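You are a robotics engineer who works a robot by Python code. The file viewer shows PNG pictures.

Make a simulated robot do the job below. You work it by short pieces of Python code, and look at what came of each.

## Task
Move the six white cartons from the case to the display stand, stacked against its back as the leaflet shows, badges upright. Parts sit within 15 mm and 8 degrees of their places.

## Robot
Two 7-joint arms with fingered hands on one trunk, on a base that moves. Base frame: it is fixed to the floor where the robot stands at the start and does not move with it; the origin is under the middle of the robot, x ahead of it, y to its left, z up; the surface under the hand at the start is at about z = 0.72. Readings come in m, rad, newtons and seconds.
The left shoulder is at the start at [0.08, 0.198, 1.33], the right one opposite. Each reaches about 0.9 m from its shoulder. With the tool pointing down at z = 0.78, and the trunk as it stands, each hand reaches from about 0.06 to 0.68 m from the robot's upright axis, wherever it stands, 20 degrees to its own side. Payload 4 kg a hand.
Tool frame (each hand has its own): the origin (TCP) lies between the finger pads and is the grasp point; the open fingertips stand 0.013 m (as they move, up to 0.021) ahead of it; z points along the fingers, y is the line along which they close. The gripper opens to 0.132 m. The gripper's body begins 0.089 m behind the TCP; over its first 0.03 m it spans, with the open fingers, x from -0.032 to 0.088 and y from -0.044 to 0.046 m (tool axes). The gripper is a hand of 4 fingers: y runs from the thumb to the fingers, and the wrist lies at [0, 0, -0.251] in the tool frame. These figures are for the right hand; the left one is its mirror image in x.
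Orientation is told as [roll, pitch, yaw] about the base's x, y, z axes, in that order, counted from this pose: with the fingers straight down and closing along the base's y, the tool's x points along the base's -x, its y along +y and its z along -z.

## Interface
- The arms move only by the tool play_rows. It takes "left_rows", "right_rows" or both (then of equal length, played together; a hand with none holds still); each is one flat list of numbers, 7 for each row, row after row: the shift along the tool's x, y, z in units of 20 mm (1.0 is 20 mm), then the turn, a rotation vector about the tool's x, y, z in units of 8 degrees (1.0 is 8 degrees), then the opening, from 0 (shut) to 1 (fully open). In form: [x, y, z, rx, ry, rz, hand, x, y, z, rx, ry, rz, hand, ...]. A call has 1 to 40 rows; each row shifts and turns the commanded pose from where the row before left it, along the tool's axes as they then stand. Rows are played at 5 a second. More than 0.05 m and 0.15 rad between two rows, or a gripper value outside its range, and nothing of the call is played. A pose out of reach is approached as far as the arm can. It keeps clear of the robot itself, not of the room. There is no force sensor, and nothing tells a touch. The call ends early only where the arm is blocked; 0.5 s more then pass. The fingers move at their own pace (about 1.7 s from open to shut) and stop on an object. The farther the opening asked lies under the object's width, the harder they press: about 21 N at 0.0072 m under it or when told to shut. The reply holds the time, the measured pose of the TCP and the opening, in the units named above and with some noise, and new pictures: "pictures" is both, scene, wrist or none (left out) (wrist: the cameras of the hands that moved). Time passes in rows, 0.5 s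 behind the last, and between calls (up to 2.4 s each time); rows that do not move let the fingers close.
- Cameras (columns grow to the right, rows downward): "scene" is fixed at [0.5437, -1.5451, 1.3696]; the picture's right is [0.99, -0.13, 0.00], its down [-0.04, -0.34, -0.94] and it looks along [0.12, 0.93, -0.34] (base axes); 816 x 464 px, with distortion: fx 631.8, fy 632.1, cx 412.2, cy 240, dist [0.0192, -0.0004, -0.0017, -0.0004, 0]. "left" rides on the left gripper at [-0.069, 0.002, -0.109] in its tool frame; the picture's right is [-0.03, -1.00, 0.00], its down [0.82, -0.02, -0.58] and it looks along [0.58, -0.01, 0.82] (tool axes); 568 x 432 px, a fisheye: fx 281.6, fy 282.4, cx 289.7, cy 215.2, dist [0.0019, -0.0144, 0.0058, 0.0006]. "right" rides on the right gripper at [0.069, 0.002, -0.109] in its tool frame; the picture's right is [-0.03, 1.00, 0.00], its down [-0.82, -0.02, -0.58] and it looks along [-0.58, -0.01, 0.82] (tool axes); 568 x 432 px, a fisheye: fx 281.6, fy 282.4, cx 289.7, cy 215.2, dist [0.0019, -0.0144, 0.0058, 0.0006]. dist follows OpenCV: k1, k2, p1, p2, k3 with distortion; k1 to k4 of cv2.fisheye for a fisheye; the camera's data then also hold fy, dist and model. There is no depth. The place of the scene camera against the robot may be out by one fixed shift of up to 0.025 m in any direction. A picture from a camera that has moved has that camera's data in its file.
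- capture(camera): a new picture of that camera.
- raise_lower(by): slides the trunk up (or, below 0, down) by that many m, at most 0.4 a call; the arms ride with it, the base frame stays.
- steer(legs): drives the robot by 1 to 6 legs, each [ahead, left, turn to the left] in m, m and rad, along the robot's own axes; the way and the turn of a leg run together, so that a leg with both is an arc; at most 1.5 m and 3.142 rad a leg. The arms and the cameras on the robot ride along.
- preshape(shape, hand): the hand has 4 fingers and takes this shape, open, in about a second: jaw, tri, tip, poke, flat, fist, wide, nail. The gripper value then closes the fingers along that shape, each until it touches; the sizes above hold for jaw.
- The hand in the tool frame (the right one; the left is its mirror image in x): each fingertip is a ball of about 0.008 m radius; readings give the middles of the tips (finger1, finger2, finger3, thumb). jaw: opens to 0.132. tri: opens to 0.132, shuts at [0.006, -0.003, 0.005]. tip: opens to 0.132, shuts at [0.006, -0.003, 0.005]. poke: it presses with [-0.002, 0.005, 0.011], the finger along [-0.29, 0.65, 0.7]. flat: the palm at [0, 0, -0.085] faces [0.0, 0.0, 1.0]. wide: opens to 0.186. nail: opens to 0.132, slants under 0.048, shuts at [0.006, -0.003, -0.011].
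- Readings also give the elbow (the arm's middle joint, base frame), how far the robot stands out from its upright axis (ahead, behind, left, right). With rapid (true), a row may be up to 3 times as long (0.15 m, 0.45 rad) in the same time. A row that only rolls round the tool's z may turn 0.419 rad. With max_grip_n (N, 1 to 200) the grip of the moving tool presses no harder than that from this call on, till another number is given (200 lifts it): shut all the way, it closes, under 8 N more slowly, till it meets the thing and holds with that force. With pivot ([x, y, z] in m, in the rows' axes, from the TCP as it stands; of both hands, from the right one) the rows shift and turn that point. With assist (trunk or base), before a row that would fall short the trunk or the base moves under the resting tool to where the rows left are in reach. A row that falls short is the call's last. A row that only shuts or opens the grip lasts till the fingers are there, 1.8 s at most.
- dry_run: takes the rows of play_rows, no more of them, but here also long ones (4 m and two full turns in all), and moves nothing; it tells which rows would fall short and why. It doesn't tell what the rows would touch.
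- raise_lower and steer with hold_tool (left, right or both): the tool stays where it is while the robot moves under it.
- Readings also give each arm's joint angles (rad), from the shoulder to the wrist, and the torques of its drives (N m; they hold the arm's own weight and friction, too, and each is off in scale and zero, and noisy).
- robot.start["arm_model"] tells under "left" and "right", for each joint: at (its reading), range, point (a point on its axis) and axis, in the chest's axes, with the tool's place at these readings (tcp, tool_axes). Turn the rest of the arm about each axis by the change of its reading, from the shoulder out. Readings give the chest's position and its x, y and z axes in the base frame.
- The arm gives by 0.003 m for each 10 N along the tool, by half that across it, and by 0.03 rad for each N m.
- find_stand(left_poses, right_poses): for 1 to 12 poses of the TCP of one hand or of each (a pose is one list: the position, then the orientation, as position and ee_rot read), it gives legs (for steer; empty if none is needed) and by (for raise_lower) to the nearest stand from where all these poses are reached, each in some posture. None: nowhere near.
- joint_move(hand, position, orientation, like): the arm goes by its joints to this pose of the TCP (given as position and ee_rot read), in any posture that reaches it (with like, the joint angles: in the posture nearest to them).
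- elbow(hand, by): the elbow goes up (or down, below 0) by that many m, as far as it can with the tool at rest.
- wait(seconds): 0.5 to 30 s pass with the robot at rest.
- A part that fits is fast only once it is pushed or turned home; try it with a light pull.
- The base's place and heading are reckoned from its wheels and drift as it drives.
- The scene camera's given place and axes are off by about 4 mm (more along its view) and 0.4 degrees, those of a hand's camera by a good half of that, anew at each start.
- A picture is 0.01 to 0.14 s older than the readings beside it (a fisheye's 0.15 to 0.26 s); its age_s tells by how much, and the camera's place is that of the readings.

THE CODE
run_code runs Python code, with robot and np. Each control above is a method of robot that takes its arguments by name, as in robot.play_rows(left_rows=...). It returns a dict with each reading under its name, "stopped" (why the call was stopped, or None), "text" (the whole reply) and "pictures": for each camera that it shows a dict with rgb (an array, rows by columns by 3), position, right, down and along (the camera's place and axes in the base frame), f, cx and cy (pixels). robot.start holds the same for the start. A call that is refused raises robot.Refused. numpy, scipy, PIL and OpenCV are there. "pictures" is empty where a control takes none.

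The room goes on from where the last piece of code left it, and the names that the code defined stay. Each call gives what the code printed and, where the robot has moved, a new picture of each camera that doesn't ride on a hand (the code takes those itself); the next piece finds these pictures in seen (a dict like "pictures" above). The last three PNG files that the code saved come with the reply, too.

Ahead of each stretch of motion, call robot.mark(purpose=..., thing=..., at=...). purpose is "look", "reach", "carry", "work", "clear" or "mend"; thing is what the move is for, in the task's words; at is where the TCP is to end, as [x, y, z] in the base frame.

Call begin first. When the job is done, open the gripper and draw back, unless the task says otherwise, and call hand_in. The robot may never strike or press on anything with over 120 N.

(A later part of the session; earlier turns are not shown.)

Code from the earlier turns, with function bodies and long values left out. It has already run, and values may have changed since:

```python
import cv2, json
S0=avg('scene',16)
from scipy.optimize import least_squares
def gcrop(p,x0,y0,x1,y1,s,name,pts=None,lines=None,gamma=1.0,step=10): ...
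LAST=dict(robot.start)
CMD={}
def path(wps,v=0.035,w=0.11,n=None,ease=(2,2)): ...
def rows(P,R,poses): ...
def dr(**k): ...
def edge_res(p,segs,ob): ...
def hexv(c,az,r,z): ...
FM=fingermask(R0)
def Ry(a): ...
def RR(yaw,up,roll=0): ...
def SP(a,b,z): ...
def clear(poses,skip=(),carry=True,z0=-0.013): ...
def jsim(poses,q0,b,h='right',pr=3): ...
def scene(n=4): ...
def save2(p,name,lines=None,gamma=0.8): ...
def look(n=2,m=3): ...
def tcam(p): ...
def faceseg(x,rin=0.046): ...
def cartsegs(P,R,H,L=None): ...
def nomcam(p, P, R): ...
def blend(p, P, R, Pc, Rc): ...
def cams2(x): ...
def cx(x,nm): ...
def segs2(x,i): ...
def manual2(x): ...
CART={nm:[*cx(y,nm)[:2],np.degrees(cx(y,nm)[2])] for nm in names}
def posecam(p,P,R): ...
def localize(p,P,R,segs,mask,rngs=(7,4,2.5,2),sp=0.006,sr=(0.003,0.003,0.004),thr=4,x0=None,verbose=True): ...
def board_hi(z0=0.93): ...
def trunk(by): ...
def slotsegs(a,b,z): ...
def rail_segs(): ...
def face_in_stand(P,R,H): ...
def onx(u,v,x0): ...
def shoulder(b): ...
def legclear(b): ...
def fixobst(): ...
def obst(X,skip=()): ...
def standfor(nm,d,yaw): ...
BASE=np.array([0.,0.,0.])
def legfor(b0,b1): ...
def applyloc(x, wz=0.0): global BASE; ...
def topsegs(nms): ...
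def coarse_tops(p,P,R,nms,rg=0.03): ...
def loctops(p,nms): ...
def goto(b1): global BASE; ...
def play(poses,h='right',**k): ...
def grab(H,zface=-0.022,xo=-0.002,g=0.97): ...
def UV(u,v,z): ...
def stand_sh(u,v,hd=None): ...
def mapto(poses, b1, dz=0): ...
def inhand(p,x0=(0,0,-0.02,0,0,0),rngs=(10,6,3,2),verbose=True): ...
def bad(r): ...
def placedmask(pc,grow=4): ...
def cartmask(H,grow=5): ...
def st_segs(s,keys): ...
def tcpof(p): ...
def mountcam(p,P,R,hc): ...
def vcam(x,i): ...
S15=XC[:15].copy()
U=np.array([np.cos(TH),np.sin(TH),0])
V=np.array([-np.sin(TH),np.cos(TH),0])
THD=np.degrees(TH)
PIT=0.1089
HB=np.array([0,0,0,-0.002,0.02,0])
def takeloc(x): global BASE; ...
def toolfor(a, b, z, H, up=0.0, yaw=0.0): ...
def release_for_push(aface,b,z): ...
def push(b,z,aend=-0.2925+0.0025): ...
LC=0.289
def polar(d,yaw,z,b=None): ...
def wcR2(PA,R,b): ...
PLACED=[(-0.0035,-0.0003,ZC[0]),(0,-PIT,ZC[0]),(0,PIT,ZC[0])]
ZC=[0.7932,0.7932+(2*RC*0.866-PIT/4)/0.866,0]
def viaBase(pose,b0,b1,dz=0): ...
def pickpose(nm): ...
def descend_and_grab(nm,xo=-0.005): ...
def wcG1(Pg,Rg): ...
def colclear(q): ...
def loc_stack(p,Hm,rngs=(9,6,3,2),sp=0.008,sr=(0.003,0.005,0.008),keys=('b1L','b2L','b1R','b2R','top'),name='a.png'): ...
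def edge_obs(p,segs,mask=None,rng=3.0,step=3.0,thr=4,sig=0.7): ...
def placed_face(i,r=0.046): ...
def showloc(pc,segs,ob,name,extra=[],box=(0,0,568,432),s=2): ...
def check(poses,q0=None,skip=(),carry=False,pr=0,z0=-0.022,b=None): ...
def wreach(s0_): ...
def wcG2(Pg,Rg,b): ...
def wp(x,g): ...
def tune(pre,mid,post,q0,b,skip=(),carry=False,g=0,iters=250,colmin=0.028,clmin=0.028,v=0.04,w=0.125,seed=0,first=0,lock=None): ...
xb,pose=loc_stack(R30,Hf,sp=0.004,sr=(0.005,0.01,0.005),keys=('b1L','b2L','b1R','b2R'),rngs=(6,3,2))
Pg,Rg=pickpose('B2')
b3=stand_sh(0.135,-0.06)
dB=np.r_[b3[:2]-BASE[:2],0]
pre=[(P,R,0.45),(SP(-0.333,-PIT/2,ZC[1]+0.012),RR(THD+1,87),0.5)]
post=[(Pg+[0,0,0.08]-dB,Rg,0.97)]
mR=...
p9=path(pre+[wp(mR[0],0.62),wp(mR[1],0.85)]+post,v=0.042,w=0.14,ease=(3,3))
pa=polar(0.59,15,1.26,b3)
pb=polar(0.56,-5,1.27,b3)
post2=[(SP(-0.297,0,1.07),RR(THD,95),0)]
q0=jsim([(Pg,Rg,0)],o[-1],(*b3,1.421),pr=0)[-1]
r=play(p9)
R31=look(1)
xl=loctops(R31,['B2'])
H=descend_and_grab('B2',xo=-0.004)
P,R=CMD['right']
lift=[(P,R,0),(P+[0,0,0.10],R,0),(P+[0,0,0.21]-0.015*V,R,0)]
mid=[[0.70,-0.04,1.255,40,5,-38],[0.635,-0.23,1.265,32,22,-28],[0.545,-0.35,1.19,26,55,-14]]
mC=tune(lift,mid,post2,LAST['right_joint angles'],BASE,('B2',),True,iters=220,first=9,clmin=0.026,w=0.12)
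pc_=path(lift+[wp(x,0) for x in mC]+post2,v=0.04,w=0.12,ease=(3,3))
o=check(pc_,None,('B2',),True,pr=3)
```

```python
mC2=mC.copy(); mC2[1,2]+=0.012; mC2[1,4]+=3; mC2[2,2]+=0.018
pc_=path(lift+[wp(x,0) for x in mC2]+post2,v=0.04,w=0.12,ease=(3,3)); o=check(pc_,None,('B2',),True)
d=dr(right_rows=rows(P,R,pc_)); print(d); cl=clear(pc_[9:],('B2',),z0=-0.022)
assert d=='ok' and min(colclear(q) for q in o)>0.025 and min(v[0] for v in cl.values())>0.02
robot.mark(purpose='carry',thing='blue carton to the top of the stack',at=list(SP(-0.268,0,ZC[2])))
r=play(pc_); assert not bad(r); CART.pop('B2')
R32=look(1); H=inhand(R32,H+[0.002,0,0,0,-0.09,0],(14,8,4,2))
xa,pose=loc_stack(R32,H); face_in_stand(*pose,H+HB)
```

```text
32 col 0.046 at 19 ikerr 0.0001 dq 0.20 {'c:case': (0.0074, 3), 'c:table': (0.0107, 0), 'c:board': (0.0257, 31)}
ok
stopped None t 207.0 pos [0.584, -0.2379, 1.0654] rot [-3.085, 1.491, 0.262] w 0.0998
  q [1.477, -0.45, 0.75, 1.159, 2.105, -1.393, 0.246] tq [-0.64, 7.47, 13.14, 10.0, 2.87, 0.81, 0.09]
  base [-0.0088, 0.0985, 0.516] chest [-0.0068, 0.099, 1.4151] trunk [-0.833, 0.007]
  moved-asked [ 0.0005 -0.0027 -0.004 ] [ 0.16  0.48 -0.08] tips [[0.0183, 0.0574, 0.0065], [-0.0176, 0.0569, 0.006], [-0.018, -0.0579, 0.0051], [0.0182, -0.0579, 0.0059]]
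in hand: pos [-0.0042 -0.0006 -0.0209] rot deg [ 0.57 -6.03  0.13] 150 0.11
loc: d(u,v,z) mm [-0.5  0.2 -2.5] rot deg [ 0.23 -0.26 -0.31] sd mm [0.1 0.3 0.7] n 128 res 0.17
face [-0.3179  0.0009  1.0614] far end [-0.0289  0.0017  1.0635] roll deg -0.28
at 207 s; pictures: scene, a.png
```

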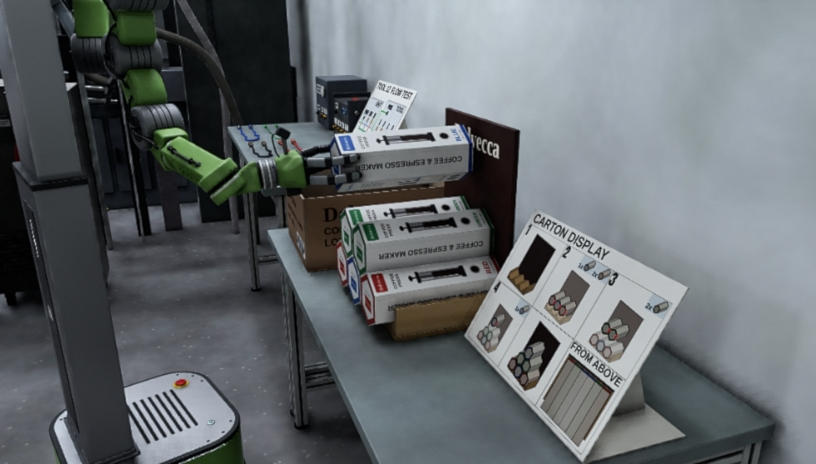

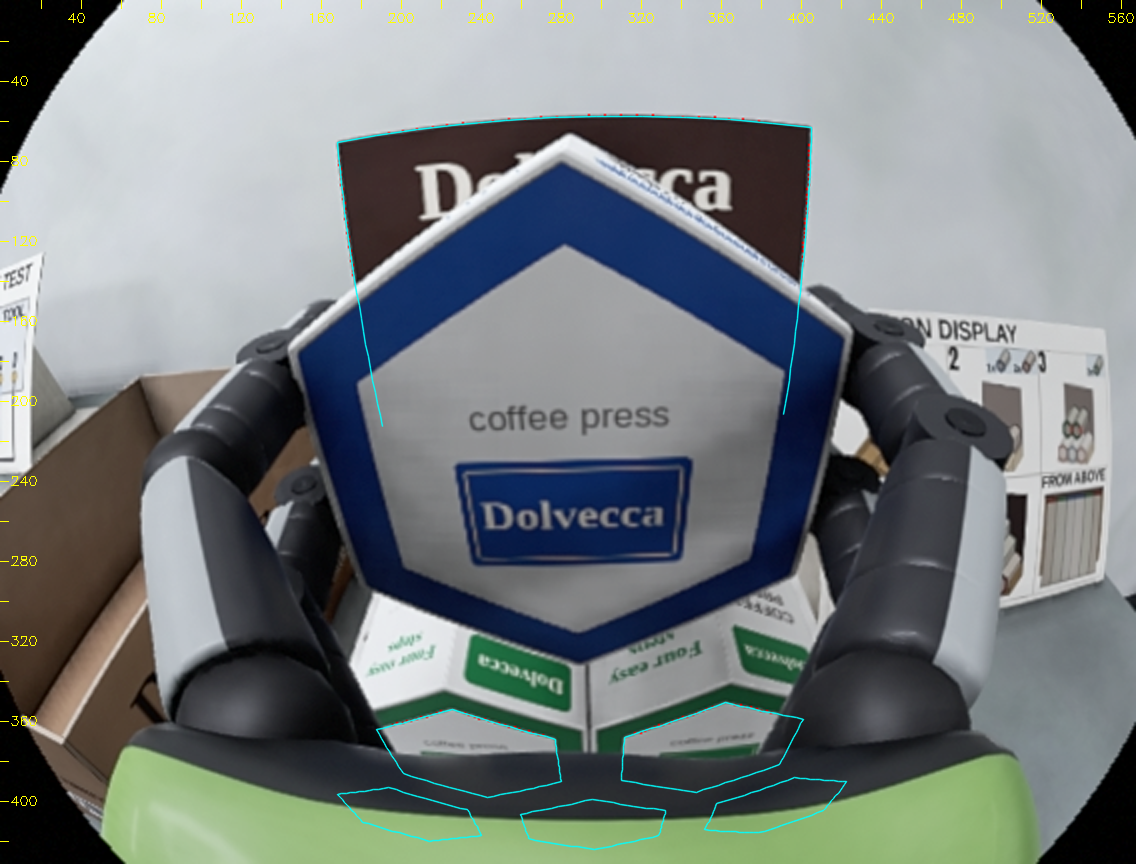

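```python
takeloc(xa); P,R=CMD['right']; bb=0.0
w=[(P,R,0),(*toolfor(-0.301,bb,ZC[2]+0.04,H),0),(*toolfor(-0.295,bb,ZC[2]+0.008,H,-0.4),0),(*toolfor(-0.2885,bb,ZC[2]+0.0015,H,-1.0),0)]
p7=path(w,v=0.013,w=0.03,ease=(1,4)); d=dr(right_rows=rows(P,R,p7)); o=check(p7,carry=True); print(d); assert d=='ok'
r=play(p7); R33=look(1); H2=inhand(R33,H,(8,4,2))
xb,pose=loc_stack(R33,H2,sp=0.004,sr=(0.005,0.02,0.005)); face_in_stand(*pose,H2+HB)
```

```text
10 col 0.077 at 3 ikerr 0.0002 dq 0.04 {'c:board': (-0.0026, 9), 'c:p3': (0.0052, 9), 'c:p4': (0.0046, 9), 'h:p3': (0.0147, 9), 'h:p4': (0.0156, 9)}
ok
stopped None t 209.8 pos [0.6115, -0.2338, 0.9831] rot [3.109, 1.495, 0.167] w 0.0998
  q [1.396, -0.202, 0.527, 0.866, 2.224, -1.358, -0.075] tq [-1.96, 7.04, 8.58, 6.05, 0.9, -0.24, 0.1]
  base [-0.0089, 0.0985, 0.516] chest [-0.0072, 0.0985, 1.4223] trunk [-0.833, 0.007]
  moved-asked [-0.0015 -0.001   0.002 ] [ 0.07 -0.45 -0.14] tips [[0.0183, 0.0574, 0.0065], [-0.0176, 0.0569, 0.006], [-0.0179, -0.0578, 0.0059], [0.019, -0.0585, 0.0052]]
in hand: pos [-0.0042 -0.0006 -0.0209] rot deg [ 0.44 -5.55  0.13] 150 0.1
loc: d(u,v,z) mm [-0.8  0.2  0.4] rot deg [ 0.11 -1.   -0.02] sd mm [0.2 0.1 0.3] n 162 res 0.11
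face [-0.2892  0.0002  0.9762] far end [-0.0002 -0.0006  0.9786] roll deg 0.11
at 210 s; pictures: scene, a.png
```

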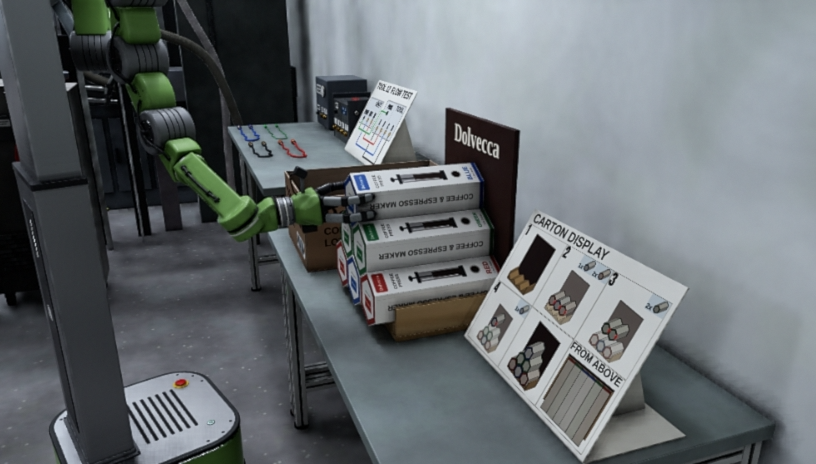

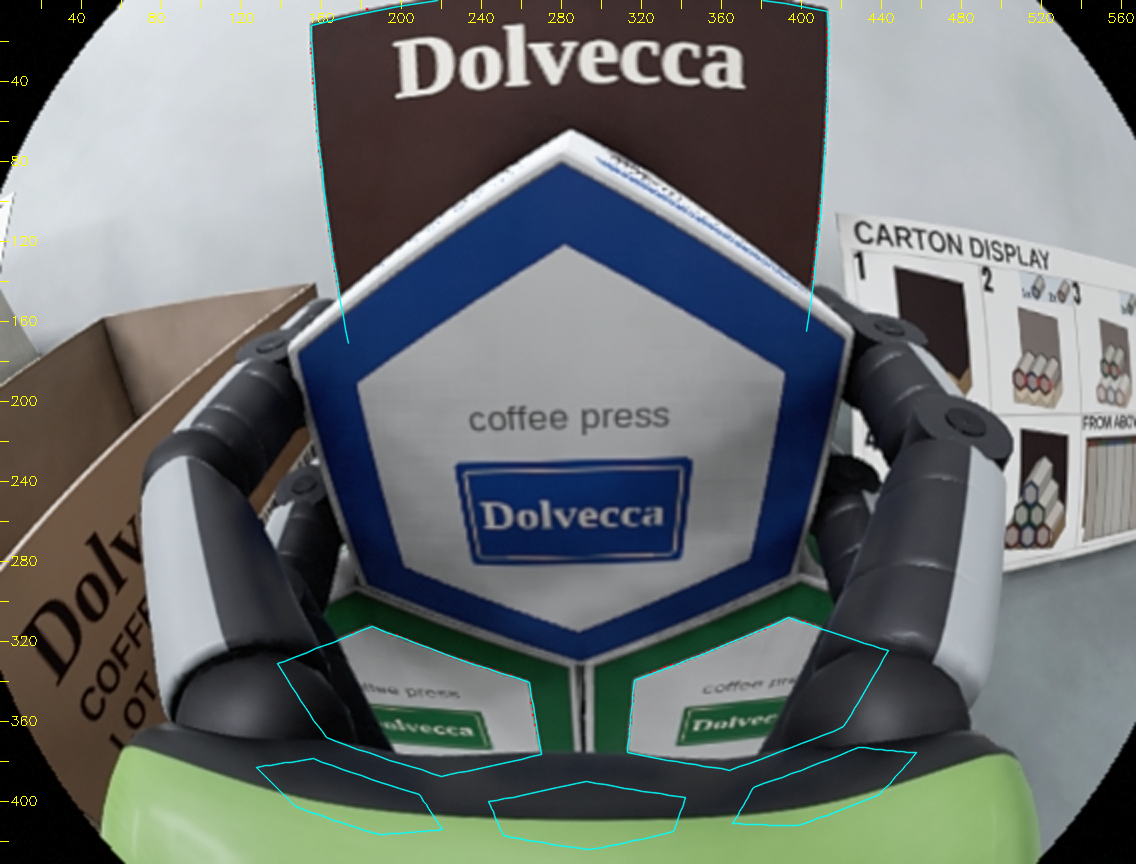

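```python
takeloc(xb*[1,1,1,0,0,1]); PLACED.append((0,0,ZC[2]))
P,R=CMD['right']; rel=[(P,R,0.0),(P,R,0.92)]
w=[(P,R,0.92),(SP(-0.32,0,P[2]),RR(THD,93),0.92),(SP(-0.415,0,0.985),RR(THD,68),1.0)]
p8=path(w,v=0.03,w=0.1,ease=(3,3)); o=check(p8,pr=2); d=dr(right_rows=rows(P,R,rel+p8)); print(d); assert d=='ok'
robot.mark(purpose='clear',thing='blue carton on top of the stack',at=list(p8[-1][0]))
r=play(rel+p8); R34=look(2)
sg=st_segs(S15,['b1L','b2L','b1R','b2R','rfL','rfR','fbL','fbR'])+sum([placed_face(i) for i in range(6)],[])
x,pc,ob=localize(R34,*CMD['right'],sg,FM,sp=0.005,sr=(0.005,0.01,0.005),rngs=(6,3,2))
for i,nm in enumerate(['blue bottom','red right','red left','green left','green right','blue top']):
    a,b,z=PLACED[i]
    def fs(y):
        c=SP(-LC+y[0],b+y[1],z+y[2]); v=hexv((0,0),0,0.046,0)@RR(THD,90,np.degrees(y[3])).T+c; return [(v[k],v[(k+1)%6],c) for k in range(6)]
    ob_=edge_obs(pc,fs(np.zeros(4)),FM,rng=3,thr=8,step=2)
    if len(ob_)<15: print(nm,'hidden',len(ob_)); continue
    y=least_squares(lambda y:np.r_[edge_res(pc,fs(y),ob_),y[:3]/0.01],np.zeros(4),loss='soft_l1',f_scale=0.5,x_scale=0.001).x
    print(nm,'off (depth, side, height) mm',(y[:3]*1000).round(1),'roll deg',np.degrees(y[3]).round(1),len(ob_))
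save2(R34,'a.png')
Sf=scene(8); gcrop(Sf,260,90,560,360,4,'b.png',gamma=0.8)
for nm,(x0,y0,x1,y1) in {'leaflet':(520,230,680,400),'board':(440,100,525,150),'case':(284,200,335,275)}.items():
    print(nm,np.round(cv2.phaseCorrelate(S0['rgb'][y0:y1,x0:x1].astype(np.float32).mean(2),Sf['rgb'][y0:y1,x0:x1].astype(np.float32).mean(2))[0],2))
```

```text
0 [ 0.603 -0.228  0.982] [ 1.4  -0.2   0.53  0.87  2.21 -1.36 -0.06] dq0.02 
2 [ 0.567 -0.236  0.982] [ 1.5  -0.27  0.57  0.91  2.19 -1.48  0.03] dq0.07 
4 [ 0.513 -0.248  0.983] [ 1.68 -0.4   0.67  1.03  2.06 -1.64  0.22] dq0.12 
6 [ 0.481 -0.255  0.984] [ 1.76 -0.52  0.79  1.16  1.87 -1.73  0.42] dq0.09 
8 [ 0.468 -0.258  0.985] [ 1.78 -0.58  0.86  1.22  1.76 -1.76  0.52] dq0.04 
9 [ 0.466 -0.258  0.985] [ 1.78 -0.58  0.87  1.23  1.74 -1.77  0.54] dq0.02 
10 col 0.078 at 0 ikerr 0.0001 dq 0.12 {'h:p3': (0.0188, 0), 'h:p4': (0.0196, 0), 'h:p5': (0.0231, 0)}
ok
stopped None t 214.1 pos [0.468, -0.2642, 0.9834] rot [0.004, 1.183, -2.92] w 0.132
  q [1.805, -0.576, 0.85, 1.248, 1.749, -1.801, 0.541] tq [-0.81, 3.91, 9.02, 6.4, 1.06, 0.55, 0.02]
  base [-0.0088, 0.0985, 0.516] chest [-0.0067, 0.0988, 1.4222] trunk [-0.833, 0.007]
  moved-asked [-0.0008 -0.0006 -0.0013] [-0.13  0.19  0.46] tips [[0.017, 0.0733, 0.0049], [-0.0182, 0.0745, 0.0052], [-0.0188, -0.0738, 0.005], [0.0194, -0.0736, 0.0052]]
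loc: d(u,v,z) mm [ 0.  -0.  -3.9] rot deg [ 0.   -0.54  0.37] sd mm [0.2 0.1 0.1] n 461 res 0.28
blue bottom off (depth, side, height) mm [ 1.   0.3 -3.3] roll deg 0.1 84
red right off (depth, side, height) mm [ 1.5 -0.1 -2.4] roll deg 0.1 81
red left off (depth, side, height) mm [ 2.1  0.2 -3.2] roll deg -0.3 79
green left off (depth, side, height) mm [ 1.3  0.1 -1.6] roll deg -0.1 114
green right off (depth, side, height) mm [ 1.1 -0.2 -1.3] roll deg -0.1 114
blue top off (depth, side, height) mm [-0.2  0.   0.3] roll deg -0.0 148
leaflet [0.05 0.  ]
board [-0.    0.08]
case [0.11 0.36]
at 215 s; pictures: scene, a.png, b.png
```

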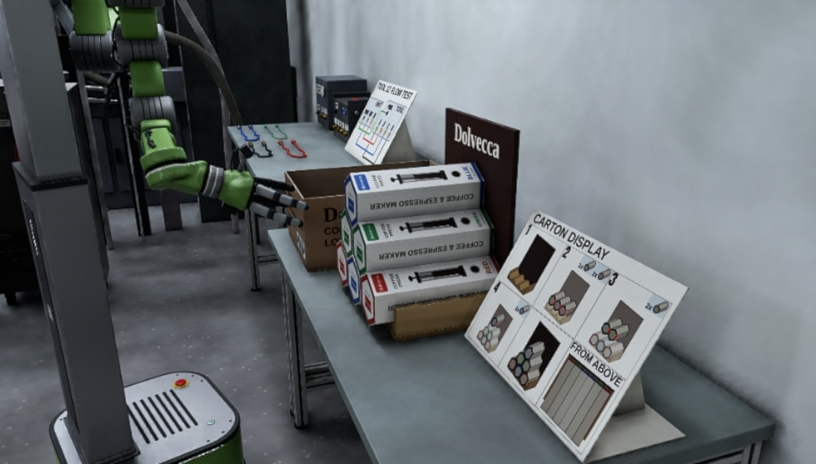

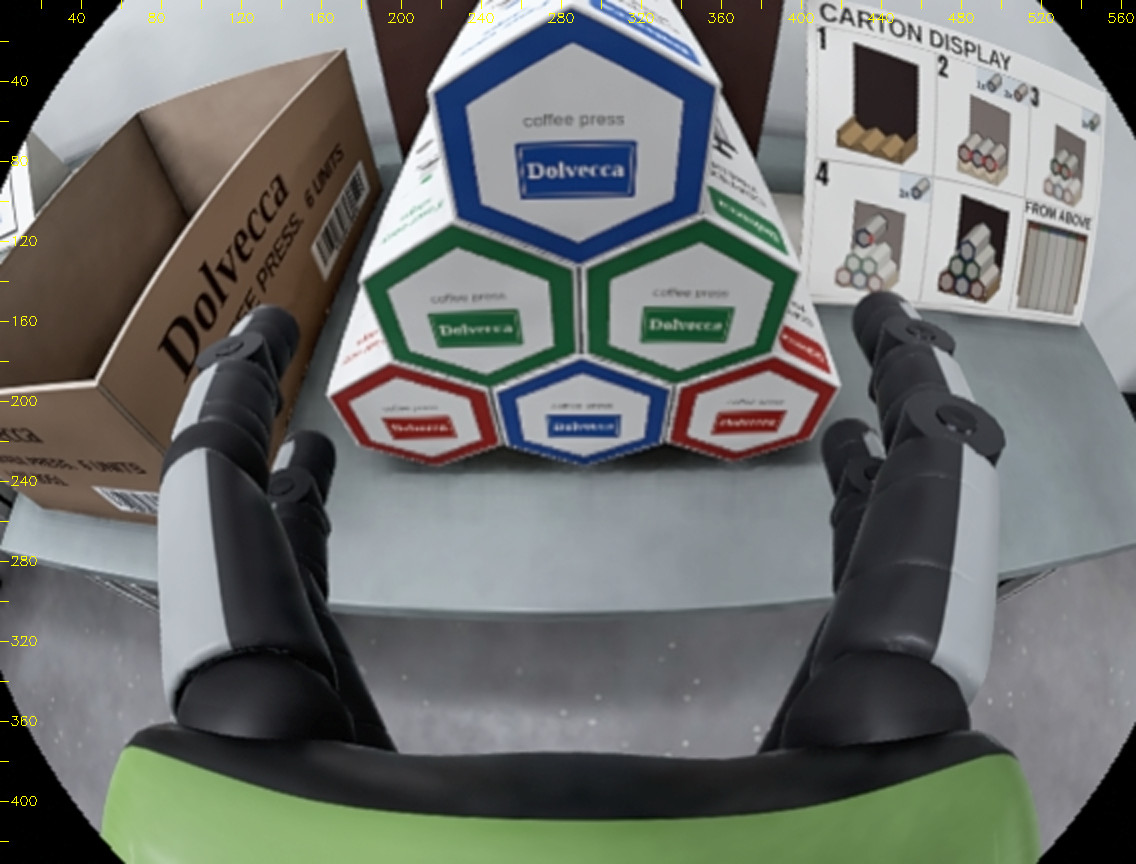

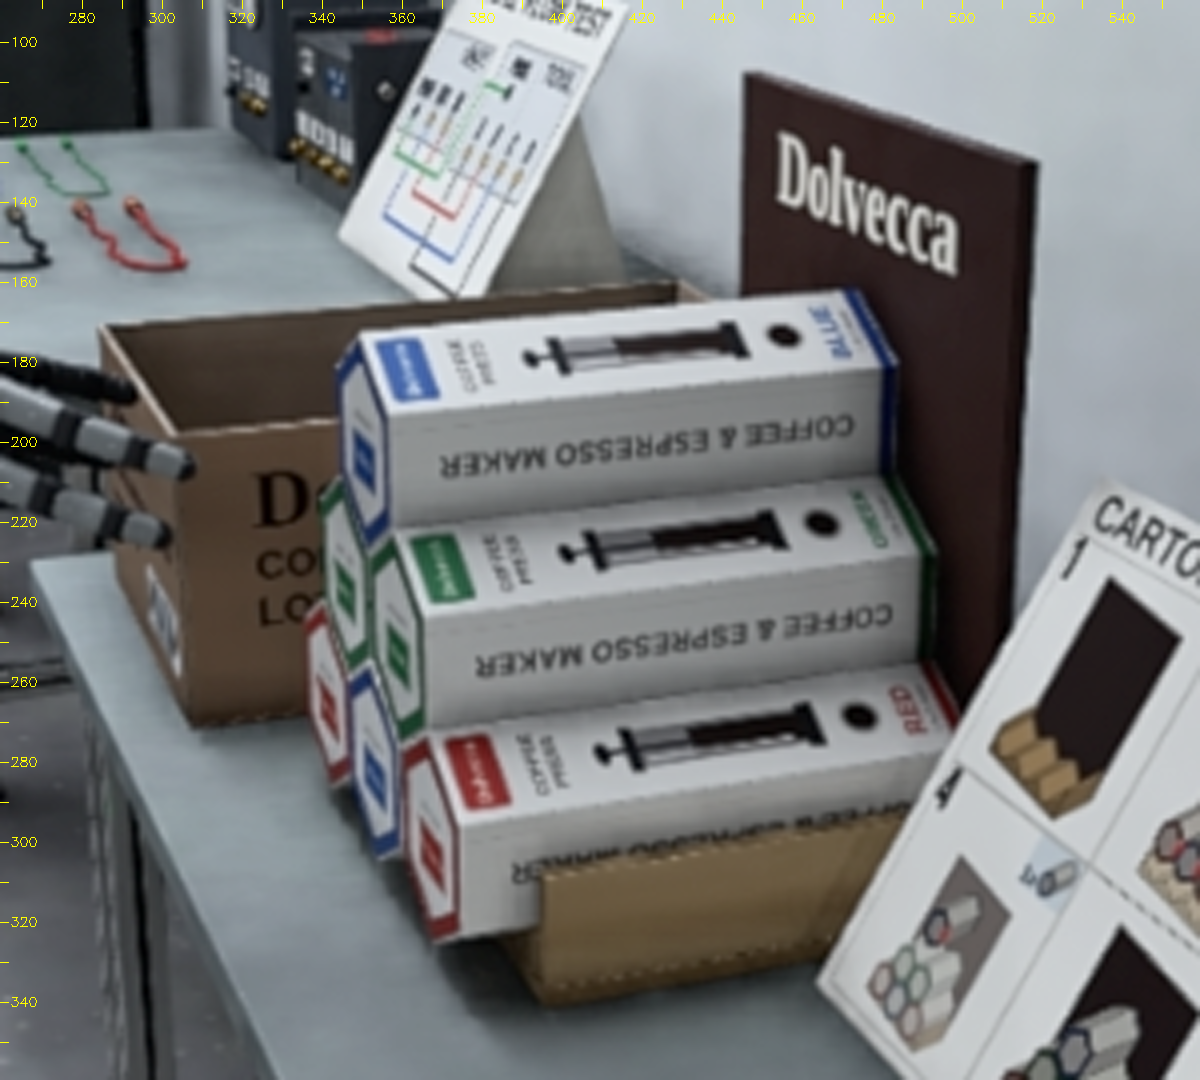

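Request:
hand_in()

```text
Handed in.
```

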